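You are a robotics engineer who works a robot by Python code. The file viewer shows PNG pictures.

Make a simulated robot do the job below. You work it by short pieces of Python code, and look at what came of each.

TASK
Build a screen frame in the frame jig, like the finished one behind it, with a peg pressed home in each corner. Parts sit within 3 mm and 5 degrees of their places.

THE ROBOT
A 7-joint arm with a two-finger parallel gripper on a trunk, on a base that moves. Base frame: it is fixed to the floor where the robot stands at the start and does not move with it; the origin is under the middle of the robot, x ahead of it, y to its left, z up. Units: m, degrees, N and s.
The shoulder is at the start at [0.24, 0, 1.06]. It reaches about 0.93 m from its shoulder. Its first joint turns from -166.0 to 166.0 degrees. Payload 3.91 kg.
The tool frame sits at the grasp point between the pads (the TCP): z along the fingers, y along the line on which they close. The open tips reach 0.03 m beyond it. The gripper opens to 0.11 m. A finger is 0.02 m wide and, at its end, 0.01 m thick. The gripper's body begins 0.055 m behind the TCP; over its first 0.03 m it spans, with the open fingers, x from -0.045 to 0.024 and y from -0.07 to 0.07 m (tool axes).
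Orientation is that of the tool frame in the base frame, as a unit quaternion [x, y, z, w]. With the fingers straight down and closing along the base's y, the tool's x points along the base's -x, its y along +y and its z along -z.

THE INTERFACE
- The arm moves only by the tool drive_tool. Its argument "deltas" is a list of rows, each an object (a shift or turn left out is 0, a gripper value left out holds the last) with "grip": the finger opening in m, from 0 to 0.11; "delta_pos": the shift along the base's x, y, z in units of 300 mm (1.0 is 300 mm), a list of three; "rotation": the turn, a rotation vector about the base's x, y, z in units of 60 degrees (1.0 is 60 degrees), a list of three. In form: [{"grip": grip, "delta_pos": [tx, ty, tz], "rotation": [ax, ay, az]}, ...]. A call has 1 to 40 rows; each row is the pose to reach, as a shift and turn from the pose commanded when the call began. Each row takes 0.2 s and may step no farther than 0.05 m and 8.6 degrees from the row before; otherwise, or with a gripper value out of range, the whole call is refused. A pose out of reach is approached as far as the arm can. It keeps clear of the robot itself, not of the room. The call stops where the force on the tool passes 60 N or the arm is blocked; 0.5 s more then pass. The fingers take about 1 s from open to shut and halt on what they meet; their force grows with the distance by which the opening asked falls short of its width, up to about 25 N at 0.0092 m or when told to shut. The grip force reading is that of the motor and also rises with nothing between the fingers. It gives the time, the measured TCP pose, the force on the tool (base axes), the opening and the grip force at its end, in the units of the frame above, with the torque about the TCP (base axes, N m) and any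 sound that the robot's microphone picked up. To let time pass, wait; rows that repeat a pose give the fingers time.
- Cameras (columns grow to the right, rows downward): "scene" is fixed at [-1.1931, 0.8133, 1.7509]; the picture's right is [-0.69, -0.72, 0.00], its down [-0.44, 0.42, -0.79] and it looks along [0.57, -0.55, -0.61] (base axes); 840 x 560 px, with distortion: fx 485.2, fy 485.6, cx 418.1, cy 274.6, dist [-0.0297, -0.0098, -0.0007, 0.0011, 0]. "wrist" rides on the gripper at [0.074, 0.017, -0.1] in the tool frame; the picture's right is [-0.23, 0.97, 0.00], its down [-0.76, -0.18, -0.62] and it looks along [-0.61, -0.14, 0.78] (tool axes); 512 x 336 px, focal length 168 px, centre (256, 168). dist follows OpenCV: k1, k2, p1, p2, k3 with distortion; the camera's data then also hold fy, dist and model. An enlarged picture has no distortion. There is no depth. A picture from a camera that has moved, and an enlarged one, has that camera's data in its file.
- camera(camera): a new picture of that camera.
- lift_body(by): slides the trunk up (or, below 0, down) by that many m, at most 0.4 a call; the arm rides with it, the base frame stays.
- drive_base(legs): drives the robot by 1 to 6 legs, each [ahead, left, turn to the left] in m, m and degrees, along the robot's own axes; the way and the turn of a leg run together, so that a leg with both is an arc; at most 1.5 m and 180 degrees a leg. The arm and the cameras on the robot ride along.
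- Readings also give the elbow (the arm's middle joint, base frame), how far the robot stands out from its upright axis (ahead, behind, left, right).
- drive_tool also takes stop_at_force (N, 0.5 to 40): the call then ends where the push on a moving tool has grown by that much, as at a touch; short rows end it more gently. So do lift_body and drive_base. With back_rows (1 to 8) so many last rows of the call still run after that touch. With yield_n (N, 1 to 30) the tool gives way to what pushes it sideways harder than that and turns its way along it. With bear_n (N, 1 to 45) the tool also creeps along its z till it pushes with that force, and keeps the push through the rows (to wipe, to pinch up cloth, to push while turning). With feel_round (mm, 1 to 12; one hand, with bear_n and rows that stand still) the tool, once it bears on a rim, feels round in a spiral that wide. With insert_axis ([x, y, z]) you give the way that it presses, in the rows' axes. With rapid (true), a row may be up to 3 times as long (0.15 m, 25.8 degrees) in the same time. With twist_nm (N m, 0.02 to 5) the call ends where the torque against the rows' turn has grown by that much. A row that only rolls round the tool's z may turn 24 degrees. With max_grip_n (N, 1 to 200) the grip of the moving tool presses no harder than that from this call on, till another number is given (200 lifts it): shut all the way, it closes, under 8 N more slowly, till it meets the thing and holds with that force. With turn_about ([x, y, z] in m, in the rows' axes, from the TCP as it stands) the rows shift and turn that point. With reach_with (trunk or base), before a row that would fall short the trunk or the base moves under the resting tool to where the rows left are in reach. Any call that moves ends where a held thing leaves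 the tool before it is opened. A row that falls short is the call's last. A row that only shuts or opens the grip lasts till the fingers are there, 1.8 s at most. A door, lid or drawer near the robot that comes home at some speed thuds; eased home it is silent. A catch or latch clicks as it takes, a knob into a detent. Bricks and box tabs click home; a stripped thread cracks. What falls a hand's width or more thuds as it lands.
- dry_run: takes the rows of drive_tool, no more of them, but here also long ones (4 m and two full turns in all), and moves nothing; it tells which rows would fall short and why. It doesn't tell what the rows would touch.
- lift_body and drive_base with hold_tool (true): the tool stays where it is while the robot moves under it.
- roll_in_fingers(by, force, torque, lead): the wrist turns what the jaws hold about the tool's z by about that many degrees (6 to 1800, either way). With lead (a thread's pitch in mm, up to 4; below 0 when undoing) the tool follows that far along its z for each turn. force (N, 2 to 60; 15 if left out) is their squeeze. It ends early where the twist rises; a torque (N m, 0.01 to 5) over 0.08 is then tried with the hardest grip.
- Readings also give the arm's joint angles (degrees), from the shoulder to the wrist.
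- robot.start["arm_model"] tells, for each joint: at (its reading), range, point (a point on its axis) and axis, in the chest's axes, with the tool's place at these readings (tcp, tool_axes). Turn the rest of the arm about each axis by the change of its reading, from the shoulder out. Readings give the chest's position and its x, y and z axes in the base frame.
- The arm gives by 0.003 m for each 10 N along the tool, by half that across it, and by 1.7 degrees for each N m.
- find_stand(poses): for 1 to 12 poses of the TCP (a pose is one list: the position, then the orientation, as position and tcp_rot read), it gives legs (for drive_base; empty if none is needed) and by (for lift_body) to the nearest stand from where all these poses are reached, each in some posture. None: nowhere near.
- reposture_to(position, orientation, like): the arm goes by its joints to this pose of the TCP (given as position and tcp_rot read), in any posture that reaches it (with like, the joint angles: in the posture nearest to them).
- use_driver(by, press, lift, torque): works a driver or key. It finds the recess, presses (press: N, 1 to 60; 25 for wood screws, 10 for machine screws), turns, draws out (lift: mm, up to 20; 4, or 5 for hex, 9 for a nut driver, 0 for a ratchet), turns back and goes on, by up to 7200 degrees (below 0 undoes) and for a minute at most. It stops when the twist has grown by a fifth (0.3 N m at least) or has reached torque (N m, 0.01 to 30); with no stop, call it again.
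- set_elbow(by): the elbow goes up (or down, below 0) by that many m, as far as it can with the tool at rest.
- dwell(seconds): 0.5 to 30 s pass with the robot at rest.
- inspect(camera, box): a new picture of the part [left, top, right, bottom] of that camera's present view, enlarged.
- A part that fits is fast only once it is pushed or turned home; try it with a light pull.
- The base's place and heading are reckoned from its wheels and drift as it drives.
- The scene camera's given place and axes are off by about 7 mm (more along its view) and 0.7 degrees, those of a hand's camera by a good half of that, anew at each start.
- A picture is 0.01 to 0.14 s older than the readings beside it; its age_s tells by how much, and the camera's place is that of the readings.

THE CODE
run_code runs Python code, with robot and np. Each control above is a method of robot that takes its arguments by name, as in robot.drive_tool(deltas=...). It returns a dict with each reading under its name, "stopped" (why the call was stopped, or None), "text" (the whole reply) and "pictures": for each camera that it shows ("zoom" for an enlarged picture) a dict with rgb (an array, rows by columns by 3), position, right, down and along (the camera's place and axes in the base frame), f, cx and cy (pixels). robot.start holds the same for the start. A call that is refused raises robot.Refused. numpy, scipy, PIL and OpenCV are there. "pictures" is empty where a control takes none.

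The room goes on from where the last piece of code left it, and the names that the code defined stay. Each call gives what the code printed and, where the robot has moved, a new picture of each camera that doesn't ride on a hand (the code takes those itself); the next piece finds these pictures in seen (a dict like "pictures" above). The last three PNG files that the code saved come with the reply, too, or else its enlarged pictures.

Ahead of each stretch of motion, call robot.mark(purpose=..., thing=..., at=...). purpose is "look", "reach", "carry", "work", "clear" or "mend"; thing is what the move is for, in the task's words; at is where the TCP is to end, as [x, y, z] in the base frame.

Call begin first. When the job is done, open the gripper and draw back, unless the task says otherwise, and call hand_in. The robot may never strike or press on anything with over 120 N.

Request:
begin()

```text
The code runs in /workdir/runs/start0.
t: 0.0
position: [0.5005, -0.4418, 1.0737]
tcp_rot: [0.0, 1.0, 0.0, 0.0]
wrist_force: [-0.3, -0.5, 1.3]
moment: [0.02, -0.01, 0.01]
opening: 0.1101
grip_force: 0.1
joint angles: [10.8, 109.8, 76.8, 90.7, 69.5, 102.1, 74.1]
elbow: [0.5656, -0.0967, 1.1888]
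trunk travel left (down, up): [-0.575, 0.107]
robot x, y, heading: [-0.0005, -0.0003, -0.2]
stands out: [0.632, 0.34, 0.34, 0.512]
chest position: [0.1406, 0.0004, 1.0596]
chest axes: [[1.0, 0.0, 0.0], [0.0, 1.0, 0.0], [0.0, 0.0, 1.0]]
at 0 s; pictures: scene
```

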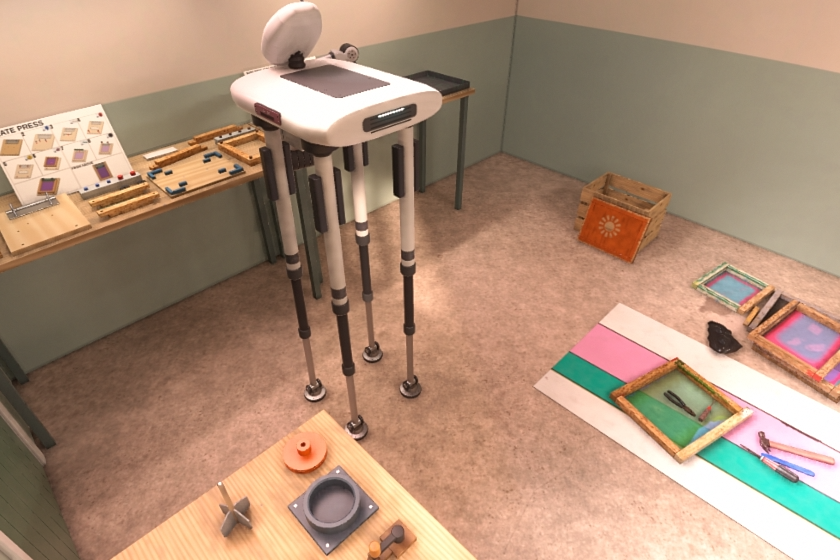

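```python
import numpy as np, cv2
from PIL import Image
print(robot.start.keys())
print(robot.start['arm_model'])
def save(p,name):
    Image.fromarray(np.asarray(p['rgb']).astype(np.uint8)).save(name)
r=robot.inspect(camera='scene',box=[130,105,290,215])
save(r['pictures']['zoom'],'z1.png')
print({k:v for k,v in r['pictures']['zoom'].items() if k!='rgb'}, r['pictures']['zoom']['rgb'].shape)
r=robot.inspect(camera='scene',box=[0,90,200,260])
save(r['pictures']['zoom'],'z2.png')
r=robot.camera(camera='wrist')
save(r['pictures']['wrist'],'w.png')
print({k:v for k,v in r['pictures']['wrist'].items() if k!='rgb'})
print(r['text'])
```

```text
dict_keys(['stopped', 'text', 't', 'position', 'tcp_rot', 'wrist_force', 'moment', 'opening', 'grip_force', 'joint angles', 'elbow', 'trunk travel left (down, up)', 'robot x, y, heading', 'stands out', 'chest position', 'chest axes', 'pictures', 'arm_model'])
{'at': [10.77, 109.84, 76.83, 90.69, 69.5, 102.12, 74.05], 'range': [[-164.0, 164.0], [-66.0, 124.0], [-147.0, 147.0], [2.0, 147.0], [-164.0, 164.0], [-115.0, 115.0], [-172.0, 172.0]], 'point': [[0.1, 0.0, 0.1], [0.1, 0.0, 0.0], [0.1998, -0.019, 0.0367], [0.4236, -0.0965, 0.1298], [0.4251, -0.2114, 0.166], [0.3592, -0.4415, 0.2175], [0.3591, -0.4415, 0.1475]], 'axis': [[0.0, 0.0, -1.0], [-0.1869, -0.9824, 0.0], [0.9241, -0.1758, 0.3394], [0.2821, -0.2856, -0.9159], [-0.2691, -0.9399, 0.2102], [0.9614, -0.2753, -0.0005], [-0.0005, -0.0002, -1.0]], 'slides': [False, False, False, False, False, False, False], 'tcp': [0.3591, -0.4415, 0.0125], 'tool_axes': [[-1.0, 0.0006, 0.0005], [0.0006, 1.0, -0.0002], [-0.0005, -0.0002, -1.0]]}
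{'position': array([-1.1931,  0.8133,  1.7509]), 'right': array([-0.6948, -0.7192,  0.    ]), 'down': array([-0.4383,  0.4234, -0.7928]), 'along': array([ 0.5702, -0.5508, -0.6094]), 'f': 2430.1, 'cx': 1476.9, 'cy': 863.3, 'age_s': 0.03} (564, 840, 3)
{'position': array([ 0.4251, -0.4261,  1.1741]), 'right': array([ 2.280e-01,  9.736e-01, -5.000e-04]), 'down': array([ 0.7626, -0.1782,  0.6218]), 'along': array([ 0.6054, -0.1422, -0.7832]), 'f': 168.1, 'cx': 256.0, 'cy': 168.0, 'age_s': 0.041}
taken
at 0 s; pictures: z1.png, z2.png, w.png
```

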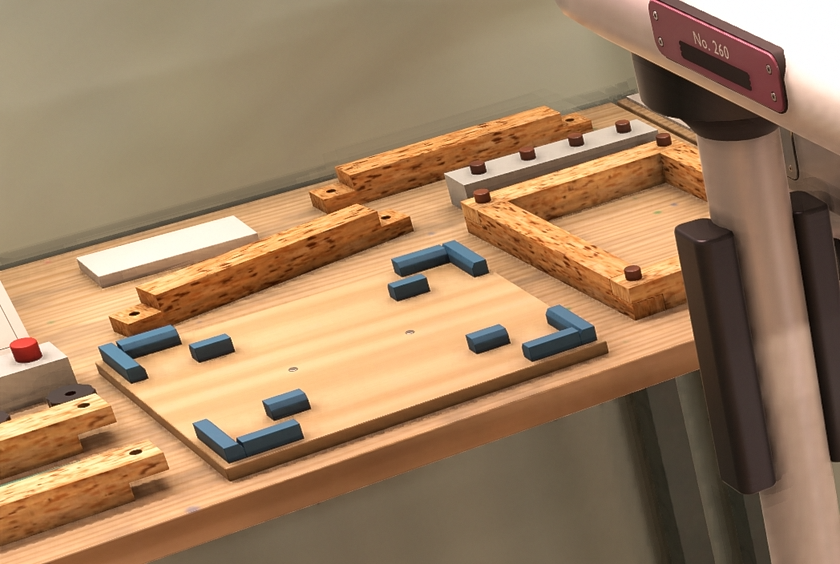

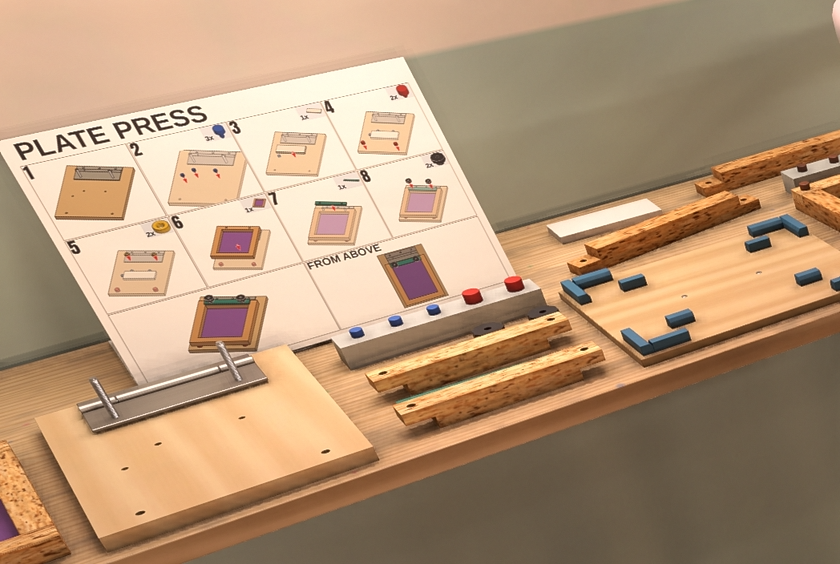

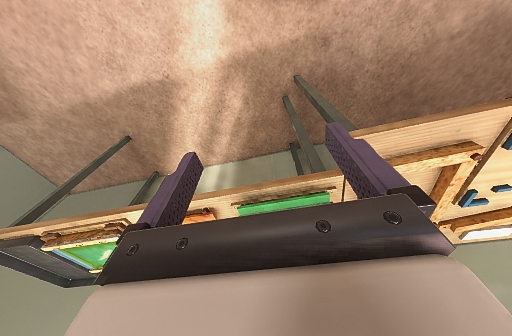

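```python
r=robot.inspect(camera='scene',box=[200,105,320,185]); Z3=r['pictures']['zoom']
save(Z3,'z1.png')
r=robot.inspect(camera='scene',box=[70,160,190,240]); Z4=r['pictures']['zoom']
save(Z4,'z2.png')
r=robot.inspect(camera='wrist',box=[340,80,512,250]); Z5=r['pictures']['zoom']
save(Z5,'z3.png')
for z in (Z3,Z4,Z5): print({k:v for k,v in z.items() if k!='rgb'}, z['rgb'].shape)
print({k:v for k,v in robot.start['pictures']['scene'].items() if k!='rgb'})
```

```text
{'position': array([-1.1931,  0.8133,  1.7509]), 'right': array([-0.6948, -0.7192,  0.    ]), 'down': array([-0.4383,  0.4234, -0.7928]), 'along': array([ 0.5702, -0.5508, -0.6094]), 'f': 3330.0, 'cx': 1515.1, 'cy': 1177.6, 'age_s': 0.03} (564, 840, 3)
{'position': array([-1.1931,  0.8133,  1.7509]), 'right': array([-0.6948, -0.7192,  0.    ]), 'down': array([-0.4383,  0.4234, -0.7928]), 'along': array([ 0.5702, -0.5508, -0.6094]), 'f': 3227.8, 'cx': 2371.1, 'cy': 786.8, 'age_s': 0.03} (564, 840, 3)
{'position': array([ 0.4251, -0.4261,  1.1741]), 'right': array([ 2.280e-01,  9.736e-01, -5.000e-04]), 'down': array([ 0.7626, -0.1782,  0.6218]), 'along': array([ 0.6054, -0.1422, -0.7832]), 'f': 332.2, 'cx': 6.0, 'cy': 173.9, 'age_s': 0.041} (336, 512, 3)
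{'position': array([-1.1931,  0.8133,  1.7509]), 'right': array([-0.6948, -0.7192,  0.    ]), 'down': array([-0.4383,  0.4234, -0.7928]), 'along': array([ 0.5702, -0.5508, -0.6094]), 'f': 485.2, 'cx': 418.1, 'cy': 274.6, 'fy': 485.6, 'dist': array([-0.0297, -0.0098, -0.0007,  0.0011,  0.    ]), 'model': 'radial', 'age_s': 0.03}
at 0 s; pictures: z1.png, z2.png, z3.png
```

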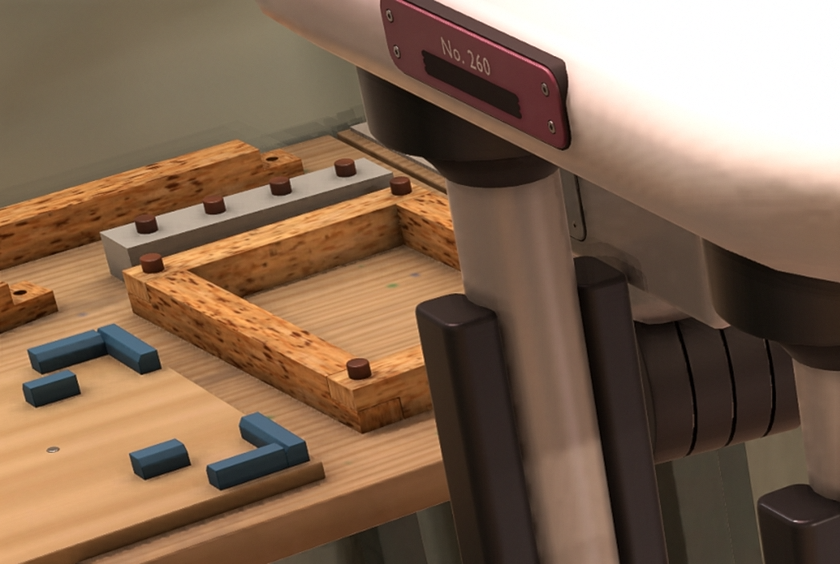

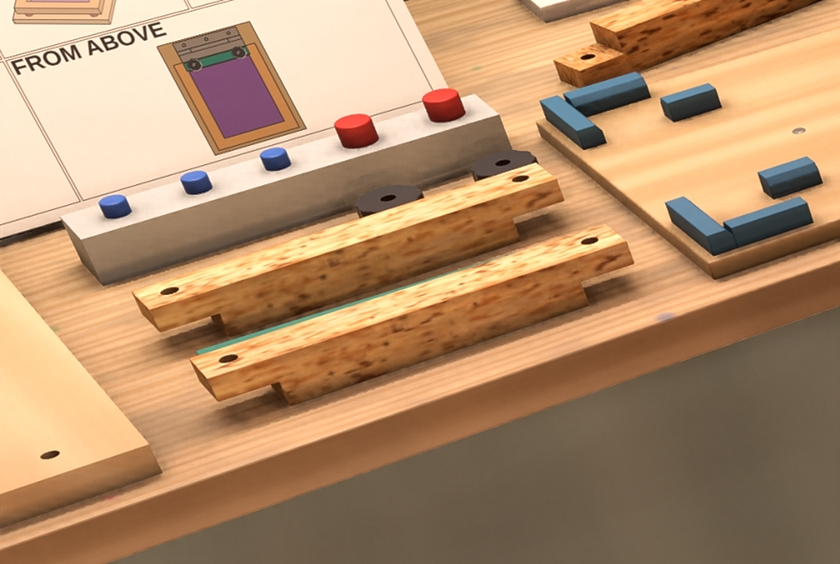

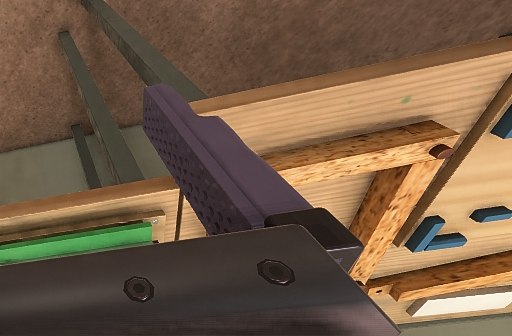

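```python
def ray(p,u,v):
    d=p['along']+p['right']*(u-p['cx'])/p['f']+p['down']*(v-p['cy'])/p['f']
    return np.array(p['position']),d/np.linalg.norm(d)
def onz(p,u,v,z):
    o,d=ray(p,u,v); return o+d*(z-o[2])/d[2]
def tri(obs):
    A=np.zeros((3,3));b=np.zeros(3)
    for p,u,v in obs:
        o,d=ray(p,u,v);M=np.eye(3)-np.outer(d,d);A+=M;b+=M@o
    X=np.linalg.solve(A,b)
    res=[np.linalg.norm(np.cross(X-ray(p,u,v)[0],ray(p,u,v)[1])) for p,u,v in obs]
    return X,res
def proj(p,X):
    d=np.asarray(X)-p['position'];z=d@p['along']
    return np.array([p['cx']+p['f']*(d@p['right'])/z,p['cy']+p['f']*(d@p['down'])/z])
np.set_printoptions(precision=4,suppress=True,linewidth=150)
print(tri([(Z3,358,363),(Z5,443,153)]))
print(tri([(Z3,20,293),(Z5,381,291)]))
print(tri([(Z3,362,432),(Z5,432,122)]))
```

```text
(array([ 0.7211, -0.0284,  0.8875]), [np.float64(0.001946661060338051), np.float64(0.001946661060337918)])
(array([1.0333, 0.0553, 0.8661]), [np.float64(0.004071537682967438), np.float64(0.004071537682967095)])
(array([ 0.707 , -0.0142,  0.8511]), [np.float64(0.002916073009651166), np.float64(0.002916073009651355)])
at 0 s; pictures: none, as the robot has not moved
```

```python
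r=robot.inspect(camera='scene',box=[130,105,290,215]); Z1=r['pictures']['zoom']
zb=0.85
def P(n,p,u,v,z): print(n,onz(p,u,v,z))
P('jig corner near-left bottom',Z1,231,479,zb)
P('jig near right bottom',Z1,607,351,zb)
P('jig far-left bottom',Z1,97,376,zb)
P('frame near-left bottom',Z1,636,320,zb)
P('frame far-left bottom',Z1,467,232,zb)
for z in (0.865,):
  P('A hole L',Z1,134,313,z);P('A hole R',Z1,386,217,z)
  P('B hole L',Z1,330,190,z);P('B hole R',Z1,570,120,z)
for z in (0.88,):
  P('C hole L',Z4,169,291,z);P('C hole R',Z4,520,178,z)
  P('D hole L',Z4,228,358,z);P('D hole R',Z4,589,240,z)
for u,v in [(146,220),(214,202),(281,182),(345,164)]: P('peg',Z3,u,v,0.89)
for u,v in [(151,260),(400,182),(358,364)]: P('frame peg',Z3,u,v,0.89)
P('bench edge',Z4,0,545,zb);P('bench edge',Z4,839,273,zb)
P('wall',Z1,0,268,zb);P('wall',Z1,600,100,zb)
for n,u,v in [('blkNL',195,422),('blkNL',232,448),('blkNL',298,421),('blkFL',100,347),('blkFL',172,327),('blkFR',447,241),('blkNR',592,326),('screw',293,369),('screw',410,331)]: P(n,Z1,u,v,0.87)
save(Z1,'z1.png')
for i,b in enumerate([[140,155,200,205],[190,135,255,185]]):
    r=robot.inspect(camera='scene',box=b); save(r['pictures']['zoom'],f'zz{i}.png')
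```

```text
jig corner near-left bottom [0.6602 0.3498 0.85  ]
jig near right bottom [0.6633 0.0339 0.85  ]
jig far-left bottom [0.9123 0.3586 0.85  ]
frame near-left bottom [ 0.7011 -0.0135  0.85  ]
frame far-left bottom [0.9792 0.0052 0.85  ]
A hole L [0.9778 0.2996 0.865 ]
A hole R [1.0268 0.0563 0.865 ]
B hole L [1.1244 0.0662 0.865 ]
B hole R [ 1.1334 -0.1813  0.865 ]
C hole L [0.7921 0.5897 0.88  ]
C hole R [0.7979 0.4001 0.88  ]
D hole L [0.6896 0.5895 0.88  ]
D hole R [0.6914 0.4    0.88  ]
peg [ 1.0232 -0.0373  0.89  ]
peg [ 1.0214 -0.0857  0.89  ]
peg [ 1.0235 -0.1366  0.89  ]
peg [ 1.0236 -0.1853  0.89  ]
frame peg [ 0.9553 -0.0078  0.89  ]
frame peg [ 0.966 -0.196  0.89 ]
frame peg [ 0.7095 -0.0241  0.89  ]
bench edge [0.6307 0.7245 0.85  ]
bench edge [0.615  0.2972 0.85  ]
wall [1.1934 0.3415 0.85  ]
wall [ 1.2032 -0.2473  0.85  ]
blkNL [0.7304 0.3433 0.87  ]
blkNL [0.6676 0.3398 0.87  ]
blkNL [0.6763 0.285  0.87  ]
blkFL [0.9184 0.3473 0.87  ]
blkFL [0.9157 0.2901 0.87  ]
blkFR [0.9245 0.045  0.87  ]
blkNR [0.674  0.0371 0.87  ]
screw [0.7684 0.25   0.87  ]
screw [0.7704 0.1506 0.87  ]
at 0 s; pictures: z1.png, zz0.png, zz1.png
```

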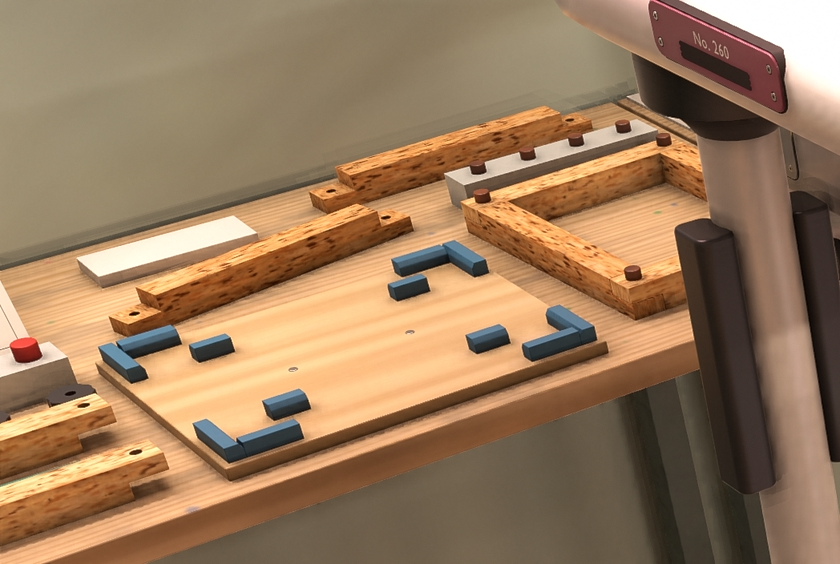

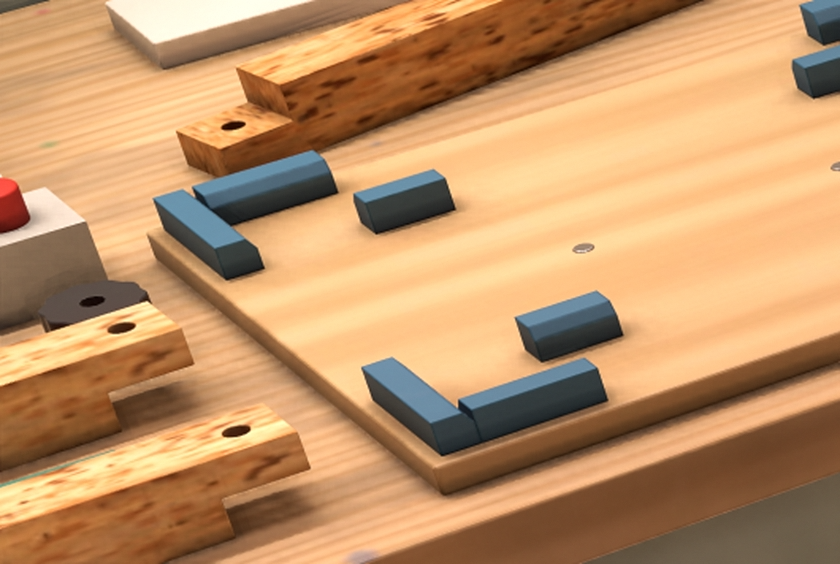

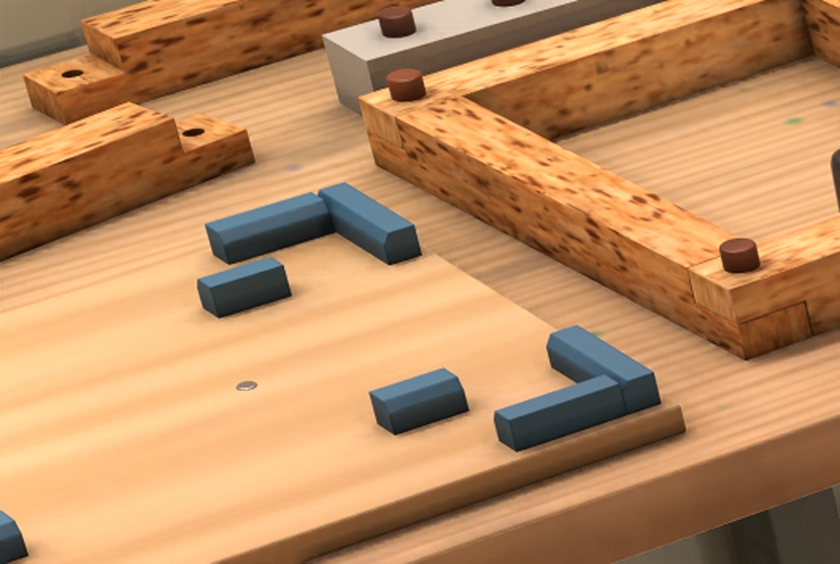

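```python
from scipy.spatial.transform import Rotation as R
S=robot.start['pictures']['scene']
def und(u,v):
    K=np.array([[S['f'],0,S['cx']],[0,S['fy'],S['cy']],[0,0,1]])
    x=cv2.undistortPoints(np.array([[[u,v]]],float),K,np.array(S['dist']))[0,0]
    return S['cx']+x[0]*S['f'],S['cy']+x[1]*S['f']
for n,u,v in [('foot',315,394),('foot',357,430),('foot',372,355),('foot',410,390),('wall',28,372),('wall',150,313),('wall',262,262),('wall',500,153),('leg',318,298),('leg',50,447)]:
    print(n,onz(S,*und(u,v),0.0))
def quat(yaw): # yaw about base z from the default down pose
    return (R.from_euler('z',yaw,degrees=True)*R.from_quat([0,1,0,0])).as_quat()
for yaw in (90,-90):
    poses=[[1.13,-0.057,0.885,*quat(yaw)],[1.0,0.178,0.885,*quat(yaw+11)],[0.885,0.195,0.895,*quat(yaw)],[0.695,0.195,0.895,*quat(yaw)],[0.69,0.495,0.885,*quat(yaw)],[0.795,0.495,0.885,*quat(yaw)],
       [0.79,0.32,0.895,*quat(0)],[0.79,0.07,0.895,*quat(0)],[1.023,-0.185,0.915,*quat(0)],[0.695,0.07,0.92,*quat(0)],[0.695,0.32,0.92,*quat(0)],[1.13,-0.057,0.98,*quat(yaw)]]
    print(robot.find_stand(poses=[[float(a) for a in p] for p in poses]))
r=robot.inspect(camera='scene',box=[225,20,385,200]); save(r['pictures']['zoom'],'z1.png')
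r=robot.inspect(camera='scene',box=[230,120,470,450]); save(r['pictures']['zoom'],'z2.png')
```

```text
foot [0.134  0.1768 0.    ]
foot [-0.1453  0.1577  0.    ]
foot [ 0.139  -0.1606  0.    ]
foot [-0.1458 -0.1472  0.    ]
wall [1.1955 1.1143 0.    ]
wall [1.2102 0.5157 0.    ]
wall [ 1.2039 -0.1663  0.    ]
wall [ 1.2069 -2.5075  0.    ]
leg [ 0.6794 -0.2184  0.    ]
leg [0.662 1.139 0.   ]
{'stopped': None, 'text': 'legs: [[0.3, 0.0, 0.0]]\nby: -0.2', 'legs': [[0.3, 0.0, 0.0]], 'by': -0.2, 'pictures': {}}
{'stopped': None, 'text': 'legs: [[0.3, 0.0, 0.0]]\nby: -0.2', 'legs': [[0.3, 0.0, 0.0]], 'by': -0.2, 'pictures': {}}
at 0 s; pictures: scene, z1.png, z2.png
```

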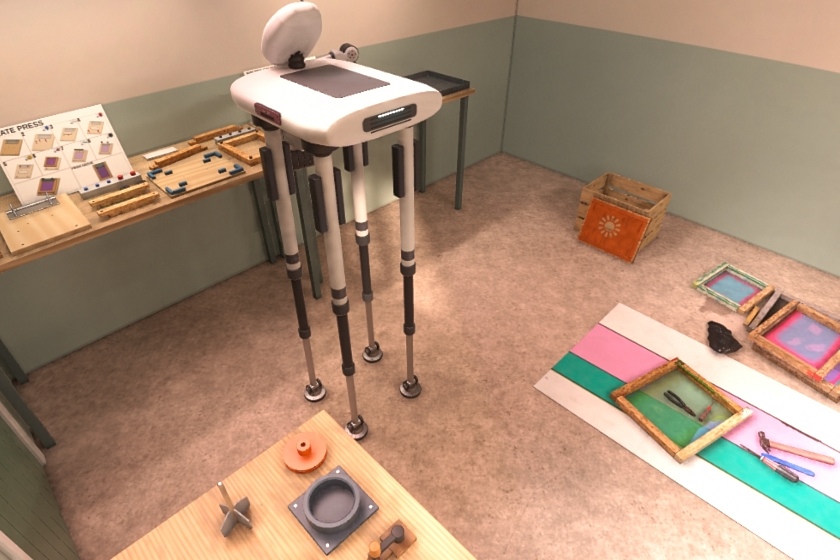

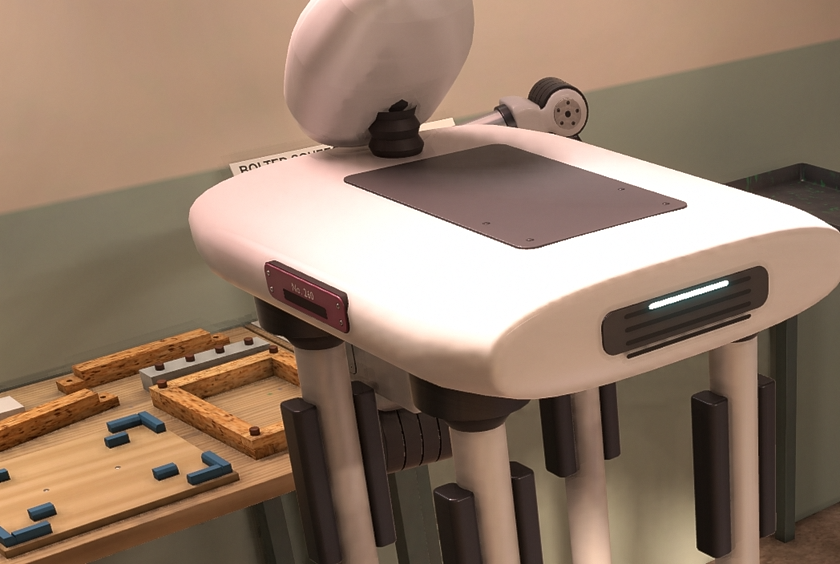

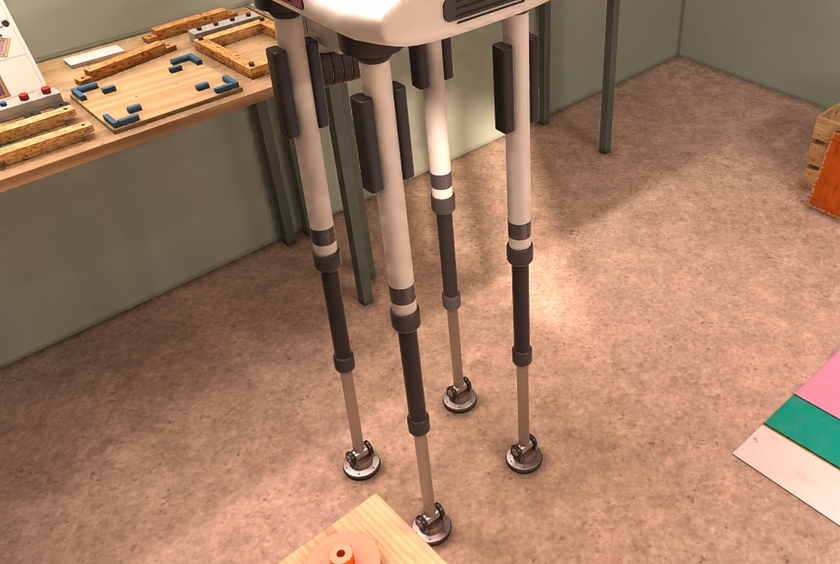

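```python
r=robot.inspect(camera='scene',box=[0,90,200,260]); Z2=r['pictures']['zoom']
def onx(p,u,v,x):
    o,d=ray(p,u,v); return o+d*(x-o[0])/d[0]
print('poster BL',onz(Z2,133,383,0.85))
for x in (1.05,1.1,1.15,1.19): print(x,'TL',onx(Z2,0,139,x),'TR',onx(Z2,405,58,x))
r=robot.inspect(camera='scene',box=[225,20,385,200]); Z6=r['pictures']['zoom']
for x in (1.05,1.1,1.15,1.19): print(x,'TL2',onx(Z6,230,163,x),'TR2',onx(Z6,452,118,x))
print('white',onz(Z3,352,125,0.855),onz(Z3,440,165,0.855), 'seam',onz(Z3,338,133,0.85))
R0=R.from_quat([0,1,0,0])
def Rtool(yaw,tilt=None):
    r=R.from_euler('z',yaw,degrees=True)*R0
    return r if tilt is None else R.from_rotvec(tilt,degrees=True)*r
def dry(seq,shift,p0,r0):
    rows=[]
    for p,yaw in seq:
        rv=(Rtool(yaw)*r0.inv()).as_rotvec(degrees=True)
        rows.append({'delta_pos':[float(a) for a in (np.array(p)-shift-p0)/0.3],'rotation':[float(a) for a in rv/60]})
    return robot.dry_run(deltas=rows)['text']
p0=np.array(robot.start['position']); r0=R.from_quat(robot.start['tcp_rot'])
seq=[([0.9,-0.2,1.05],60),([1.05,-0.1,1.0],90),([1.128,-0.057,0.96],90),([1.128,-0.057,0.88],90),([1.128,-0.057,0.96],90),([0.885,0.195,0.96],90),([0.885,0.195,0.89],90),([1.0,0.178,0.96],101),([1.0,0.178,0.88],101),([0.695,0.195,0.96],90),([0.695,0.195,0.89],90),([0.795,0.495,0.96],90),([0.795,0.495,0.88],90),([0.79,0.07,0.96],170),([0.79,0.07,0.89],179),([1.023,-0.185,0.93],179),([0.695,0.07,0.96],179),([0.695,0.07,0.92],179)]
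for sh in ([0.21,0,0],[0.23,0,0],[0.23,-0.04,0]):
    print(sh,dry(seq,np.array(sh),p0,r0))
```

```text
poster BL [1.0392 0.8014 0.85  ]
1.05 TL [1.05   0.7942 1.1399] TR [1.05   0.3953 1.1365]
1.1 TL [1.1    0.7938 1.1262] TR [1.1    0.386  1.1228]
1.15 TL [1.15   0.7934 1.1126] TR [1.15   0.3766 1.1091]
1.19 TL [1.19   0.793  1.1017] TR [1.19   0.3692 1.0981]
1.05 TL2 [ 1.05   -0.2281  1.141 ] TR2 [ 1.05   -0.6232  1.1395]
1.1 TL2 [ 1.1    -0.2514  1.1274] TR2 [ 1.1    -0.6553  1.1259]
1.15 TL2 [ 1.15   -0.2746  1.1138] TR2 [ 1.15   -0.6873  1.1123]
1.19 TL2 [ 1.19   -0.2931  1.1029] TR2 [ 1.19   -0.7129  1.1014]
white [ 1.1826 -0.269   0.855 ] [ 1.0637 -0.2748  0.855 ] seam [ 1.1879 -0.2592  0.85  ]
[0.21, 0, 0] would fall short: row 18 (row 18: joint 4 at its end (1 is at the shoulder); short by 0.042 m and 0.0 degrees; the last pose is in reach with the trunk moved by -0.05 m; with reach_with the robot looks for a place from which the rows are in reach)
[0.23, 0, 0] would fall short: row 17, 18 (row 17: joint 4 at its end (1 is at the shoulder); short by 0.033 m and 0.0 degrees; the last pose is in reach with the trunk moved by -0.1 m; with reach_with the robot looks for a place from which the rows are in reach)
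[0.23, -0.04, 0] would fall short: row 17, 18 (row 17: joint 4 at its end (1 is at the shoulder); short by 0.009 m and 0.0 degrees; the last pose is in reach with the trunk moved by -0.05 m; with reach_with the robot looks for a place from which the rows are in reach)
at 0 s; pictures: scene, 016_zoom.png, 017_zoom.png
```

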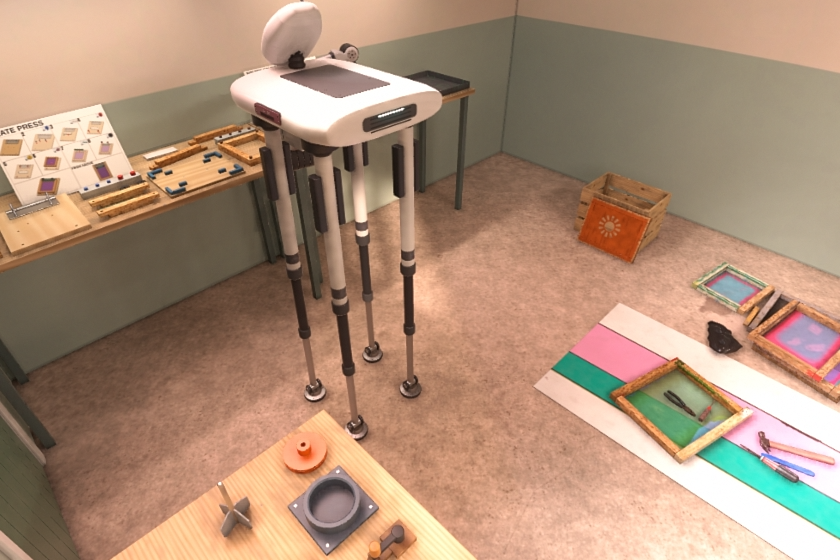

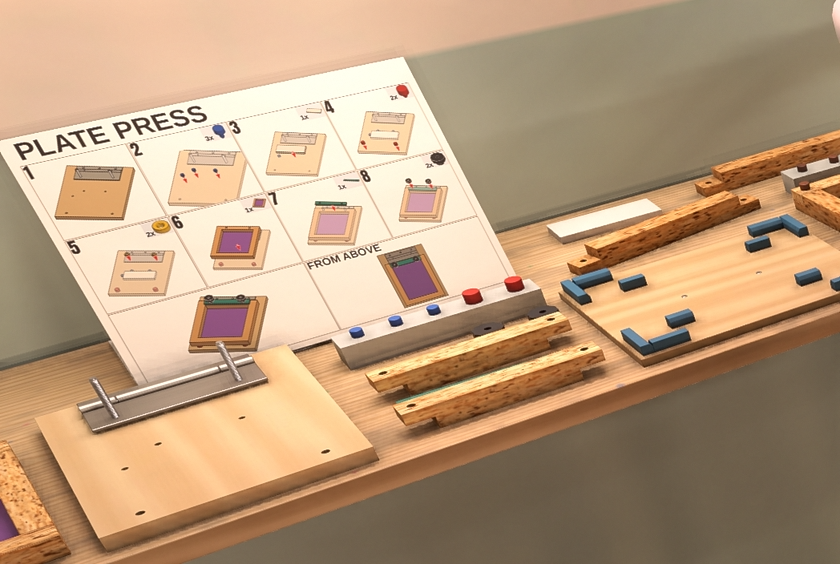

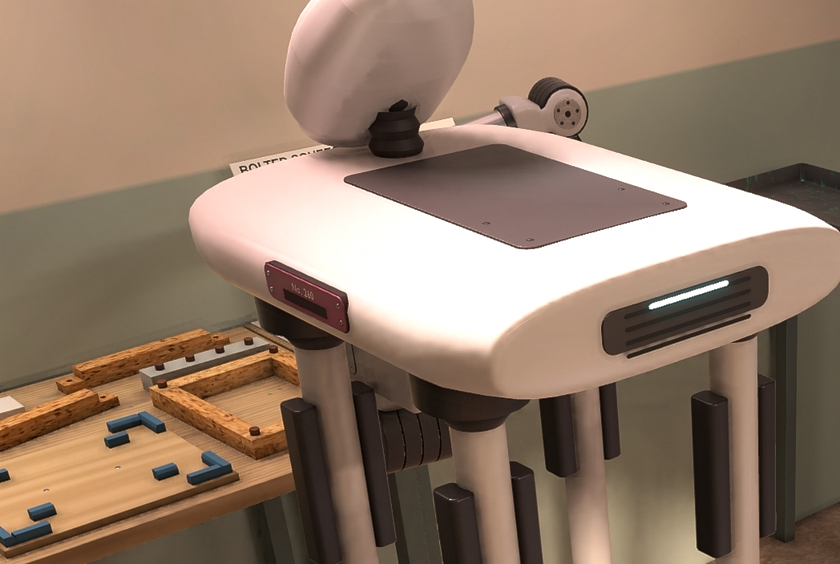

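```python
AM=robot.start['arm_model']
def fk(q):
    Rr=np.eye(3);t=np.zeros(3);pts=[]
    for i in range(7):
        a=np.array(AM['axis'][i]);p=np.array(AM['point'][i])
        pts.append(Rr@p+t)
        Ri=R.from_rotvec(a/np.linalg.norm(a)*np.radians(q[i]-AM['at'][i])).as_matrix()
        t=Rr@(p-Ri@p)+t;Rr=Rr@Ri
    return Rr@np.array(AM['tcp'])+t,Rr@np.array(AM['tool_axes']).T,pts
for j4 in (2,10,20,30,40,50,120,130,140,147):
    q=list(AM['at']);q[3]=j4
    _,_,pts=fk(q);print(j4,np.linalg.norm(pts[5]-pts[1]))
for sh in ([0.19,0,0],[0.2,-0.03,0],[0.21,-0.06,0],[0.21,-0.08,0],[0.2,-0.06,-0.03],[0.22,-0.1,0]):
    S0=np.array([0.24,0,1.06])+sh
    print(sh,[round(float(np.linalg.norm(np.array(p)+[0,0,0.205]-S0)),3) for p,_ in seq])
    print(dry(seq,np.array(sh),p0,r0))
```

```text
2 0.7211978854845101
10 0.7234817865463772
20 0.7213803417317206
30 0.713788756939096
40 0.7007648087128276
50 0.6824076171632271
120 0.421096513265503
130 0.36821575142107504
140 0.31253264540410014
147 0.272113250059638
[0.19, 0, 0] [0.547, 0.645, 0.708, 0.701, 0.708, 0.506, 0.496, 0.606, 0.598, 0.345, 0.331, 0.624, 0.616, 0.381, 0.368, 0.626, 0.294, 0.282]
every row is in reach
[0.2, -0.03, 0] [0.528, 0.631, 0.696, 0.689, 0.696, 0.51, 0.5, 0.607, 0.598, 0.356, 0.342, 0.642, 0.634, 0.379, 0.366, 0.608, 0.293, 0.282]
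every row is in reach
[0.21, -0.06, 0] [0.51, 0.619, 0.686, 0.678, 0.686, 0.515, 0.505, 0.608, 0.6, 0.369, 0.355, 0.662, 0.654, 0.379, 0.366, 0.591, 0.297, 0.285]
every row is in reach
[0.21, -0.08, 0] [0.505, 0.618, 0.686, 0.679, 0.686, 0.525, 0.516, 0.617, 0.608, 0.383, 0.37, 0.679, 0.671, 0.386, 0.373, 0.587, 0.306, 0.295]
every row is in reach
[0.2, -0.06, -0.03] [0.531, 0.636, 0.701, 0.69, 0.701, 0.53, 0.517, 0.623, 0.611, 0.385, 0.366, 0.673, 0.661, 0.397, 0.379, 0.605, 0.316, 0.302]
every row is in reach
[0.22, -0.1, 0] [0.492, 0.608, 0.678, 0.67, 0.678, 0.528, 0.519, 0.616, 0.608, 0.392, 0.379, 0.691, 0.683, 0.386, 0.373, 0.574, 0.308, 0.297]
every row is in reach
at 0 s; pictures: scene
```

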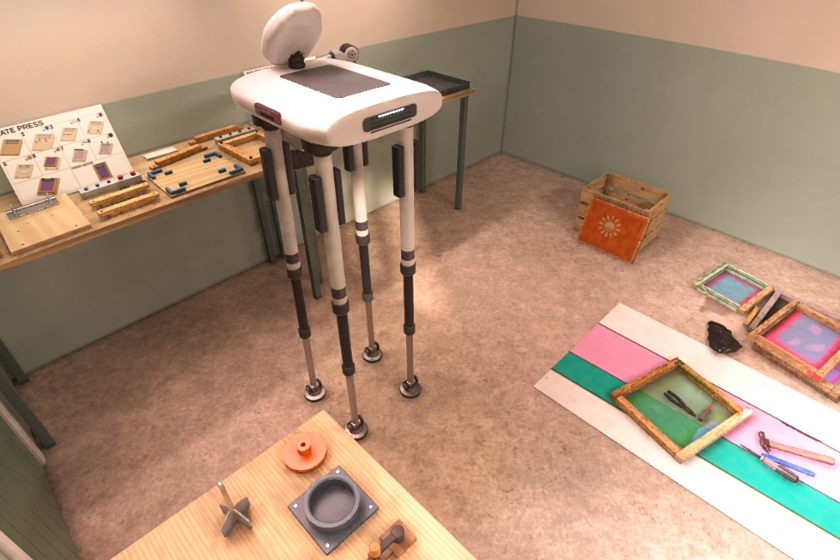

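```python
robot.mark(purpose='reach',thing='far long bar (stand at the bench)',at=[0.71,-0.52,1.07])
last=robot.drive_base(legs=[[0.21,-0.08,0]])
print(last['text'])
VIEWS=[]
def wpic(name=None):
    r=robot.camera(camera='wrist'); p=r['pictures']['wrist']
    if name: save(p,name)
    return p
p=wpic('w.png')
```

```text
t: 2.0
position: [0.7118, -0.5164, 1.0719]
tcp_rot: [-0.001, 1.0, 0.0, 0.0]
wrist_force: [0.6, 0.3, -0.2]
moment: [0.0, 0.02, -0.02]
opening: 0.1101
grip_force: 0.1
joint angles: [10.8, 109.8, 76.8, 90.7, 69.5, 102.1, 74.0]
elbow: [0.7749, -0.1727, 1.19]
trunk travel left (down, up): [-0.575, 0.107]
robot x, y, heading: [0.2132, -0.0806, 0.2]
stands out: [0.632, 0.34, 0.34, 0.512]
chest position: [0.3509, -0.0761, 1.0604]
chest axes: [[1.0, 0.0035, -0.0003], [-0.0035, 1.0, 0.0002], [0.0003, -0.0002, 1.0]]
at 2 s; pictures: scene, w.png
```

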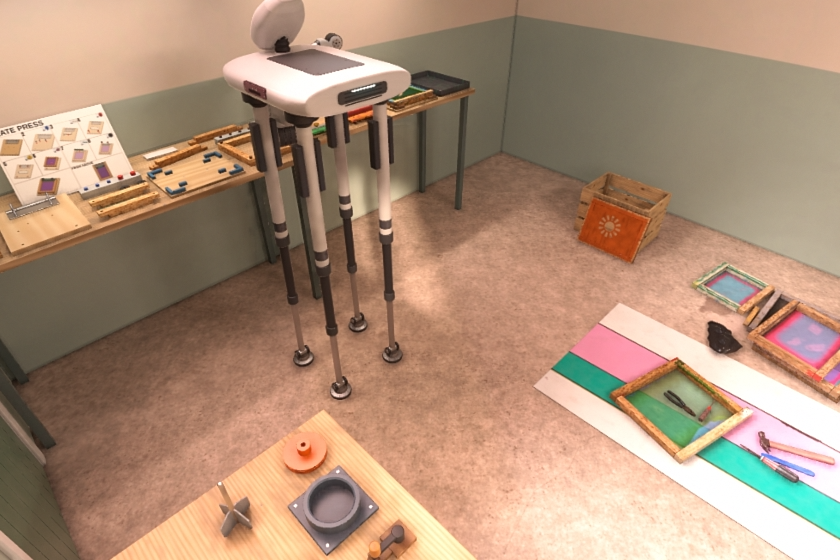

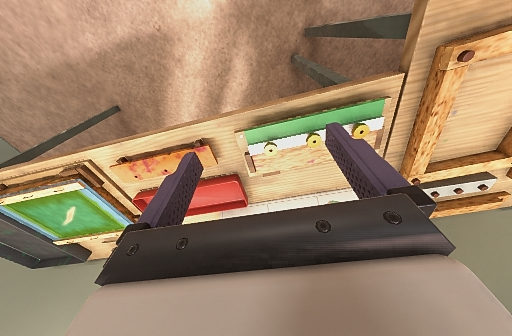

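```python
import pickle
def mosaic(n=4,tiles=None):
    base=robot.camera(camera='wrist'); b=base['pictures']['wrist']
    W,H=512*n,336*n
    f=b['f']*n; cx=b['cx']*n; cy=b['cy']*n
    img=cv2.resize(np.asarray(b['rgb']).astype(np.uint8),(W,H),interpolation=cv2.INTER_CUBIC)
    meta=[]
    for j in range(n):
        if (j*336/n)>275: continue
        for i in range(n):
            z=robot.inspect(camera='wrist',box=[i*512/n,j*336/n,(i+1)*512/n,(j+1)*336/n])['pictures']['zoom']
            meta.append((z['f'],z['cx'],z['cy']))
            img[j*336:(j+1)*336,i*512:(i+1)*512]=np.asarray(z['rgb'])
    v={k:b[k] for k in ('position','right','down','along')}
    v.update(rgb=img,f=f,cx=cx,cy=cy,meta=meta,tcp=np.array(last['position']),rot=np.array(last['tcp_rot']),opening=last['opening'],base=b)
    VIEWS.append(v); save(v,f'view{len(VIEWS)-1}.jpg')
    return v
v=mosaic(); print(v['meta'],v['f'])
def path(wps,speed=0.04,turn=7.5,ease=True,hold=0):
    """wps: list of (pos, Rotation, grip or None); smooth rows from the present pose"""
    from scipy.interpolate import PchipInterpolator
    p0=np.array(last['position']); r0=R.from_quat(last['tcp_rot'])
    X=[np.zeros(6)];G=[GRIP[0]]
    for p,r,g in wps:
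        X.append(np.r_[np.array(p)-p0,(r*r0.inv()).as_rotvec(degrees=True)]); G.append(G[-1] if g is None else g)
    X=np.array(X)
    def cost(D): return np.maximum(np.linalg.norm(D[:,:3],axis=1)/speed,np.linalg.norm(D[:,3:],axis=1)/turn)
    s=np.r_[0,np.cumsum(np.maximum(cost(np.diff(X,axis=0)),1e-3))]
    if len(X)>2: f=PchipInterpolator(s,X)
    else: f=lambda t: np.outer(t/s[-1],X[1])
    t=np.linspace(0,s[-1],600);Y=f(t);L=np.r_[0,np.cumsum(cost(np.diff(Y,axis=0)))]
    tot=L[-1]
    if ease and tot>1.0:
        n=int(np.ceil(tot+1.2)); w=np.ones(n); w[0]=0.5; w[-1]=0.35
        if n>3: w[-2]=0.8
        while tot/w.sum()>1.05: w=np.insert(w,1,1.0)
    else: w=np.ones(max(1,int(np.ceil(tot))))
    u=np.cumsum(w)/w.sum()*tot
    tt=np.interp(u,L,t);Y=f(tt);Y[-1]=X[-1];g=np.interp(tt,s,G)
    rows=[{'delta_pos':[float(a) for a in y[:3]/0.3],'rotation':[float(a) for a in y[3:]/60],'grip':float(gg)} for y,gg in zip(Y,g)]
    return rows+[dict(rows[-1]) for _ in range(hold)]
GRIP=[0.11]
def show(r):
    e=(R.from_quat(r['tcp_rot'])*R0.inv()).as_euler('zyx',degrees=True)
    print('stop',r['stopped'],'pos',np.array(r['position']),'yaw,ry,rx',e.round(2),'F',r['wrist_force'],'M',r['moment'],'open',r['opening'],'gf',r['grip_force'],'\n  q',r['joint angles'],'elbow',r['elbow'],'chest',r['chest position'])
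def go(wps,speed=0.04,turn=7.5,ease=True,hold=0,full=False,**kw):
    global last
    rows=path(wps,speed,turn,ease,hold)
    last=robot.drive_tool(deltas=rows,**kw); GRIP[0]=rows[-1]['grip']
    show(last)
    if full or last['stopped']: print(last['text'])
    return last
wp=[([0.80,-0.26,1.07],Rtool(40),0.09),([0.90,-0.09,1.06],Rtool(75),0.07)]
rows=path(wp); print(len(rows),robot.dry_run(deltas=rows)['text'])
robot.mark(purpose='reach',thing='far long bar',at=[1.128,-0.057,0.885])
go(wp,full=True)
v=mosaic(); save(v,'v.png')
```

```text
[(672.3, 1024.0, 672.0), (672.3, 512.0, 672.0), (672.3, 0.0, 672.0), (672.3, -512.0, 672.0), (672.3, 1024.0, 336.0), (672.3, 512.0, 336.0), (672.3, 0.0, 336.0), (672.3, -512.0, 336.0), (672.3, 1024.0, 0.0), (672.3, 512.0, 0.0), (672.3, 0.0, 0.0), (672.3, -512.0, 0.0), (672.3, 1024.0, -336.0), (672.3, 512.0, -336.0), (672.3, 0.0, -336.0), (672.3, -512.0, -336.0)] 672.4
13 every row is in reach
stop None pos [ 0.8977 -0.09    1.0623] yaw,ry,rx [75.3   0.11 -0.23] F [0.5, -0.2, 0.0] M [-0.02, 0.01, 0.02] open 0.0703 gf 0.1 
  q [-54.3, 107.3, 71.6, 105.1, 67.8, 102.2, 48.8] elbow [0.6742, 0.1801, 1.1769] chest [0.3512, -0.076, 1.0592]
t: 5.5
position: [0.8977, -0.09, 1.0623]
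tcp_rot: [-0.611, 0.792, -0.001, -0.002]
wrist_force: [0.5, -0.2, 0.0]
moment: [-0.02, 0.01, 0.02]
opening: 0.0703
grip_force: 0.1
joint angles: [-54.3, 107.3, 71.6, 105.1, 67.8, 102.2, 48.8]
elbow: [0.6742, 0.1801, 1.1769]
joints allow a turn about the tool's z of: [120.0, -230.0]
trunk travel left (down, up): [-0.575, 0.107]
robot x, y, heading: [0.2137, -0.0808, 0.2]
stands out: [0.748, 0.34, 0.34, 0.34]
chest position: [0.3512, -0.076, 1.0592]
chest axes: [[1.0, 0.0035, 0.0], [-0.0035, 1.0, 0.0], [0.0, 0.0, 1.0]]
at 6 s; pictures: scene
```

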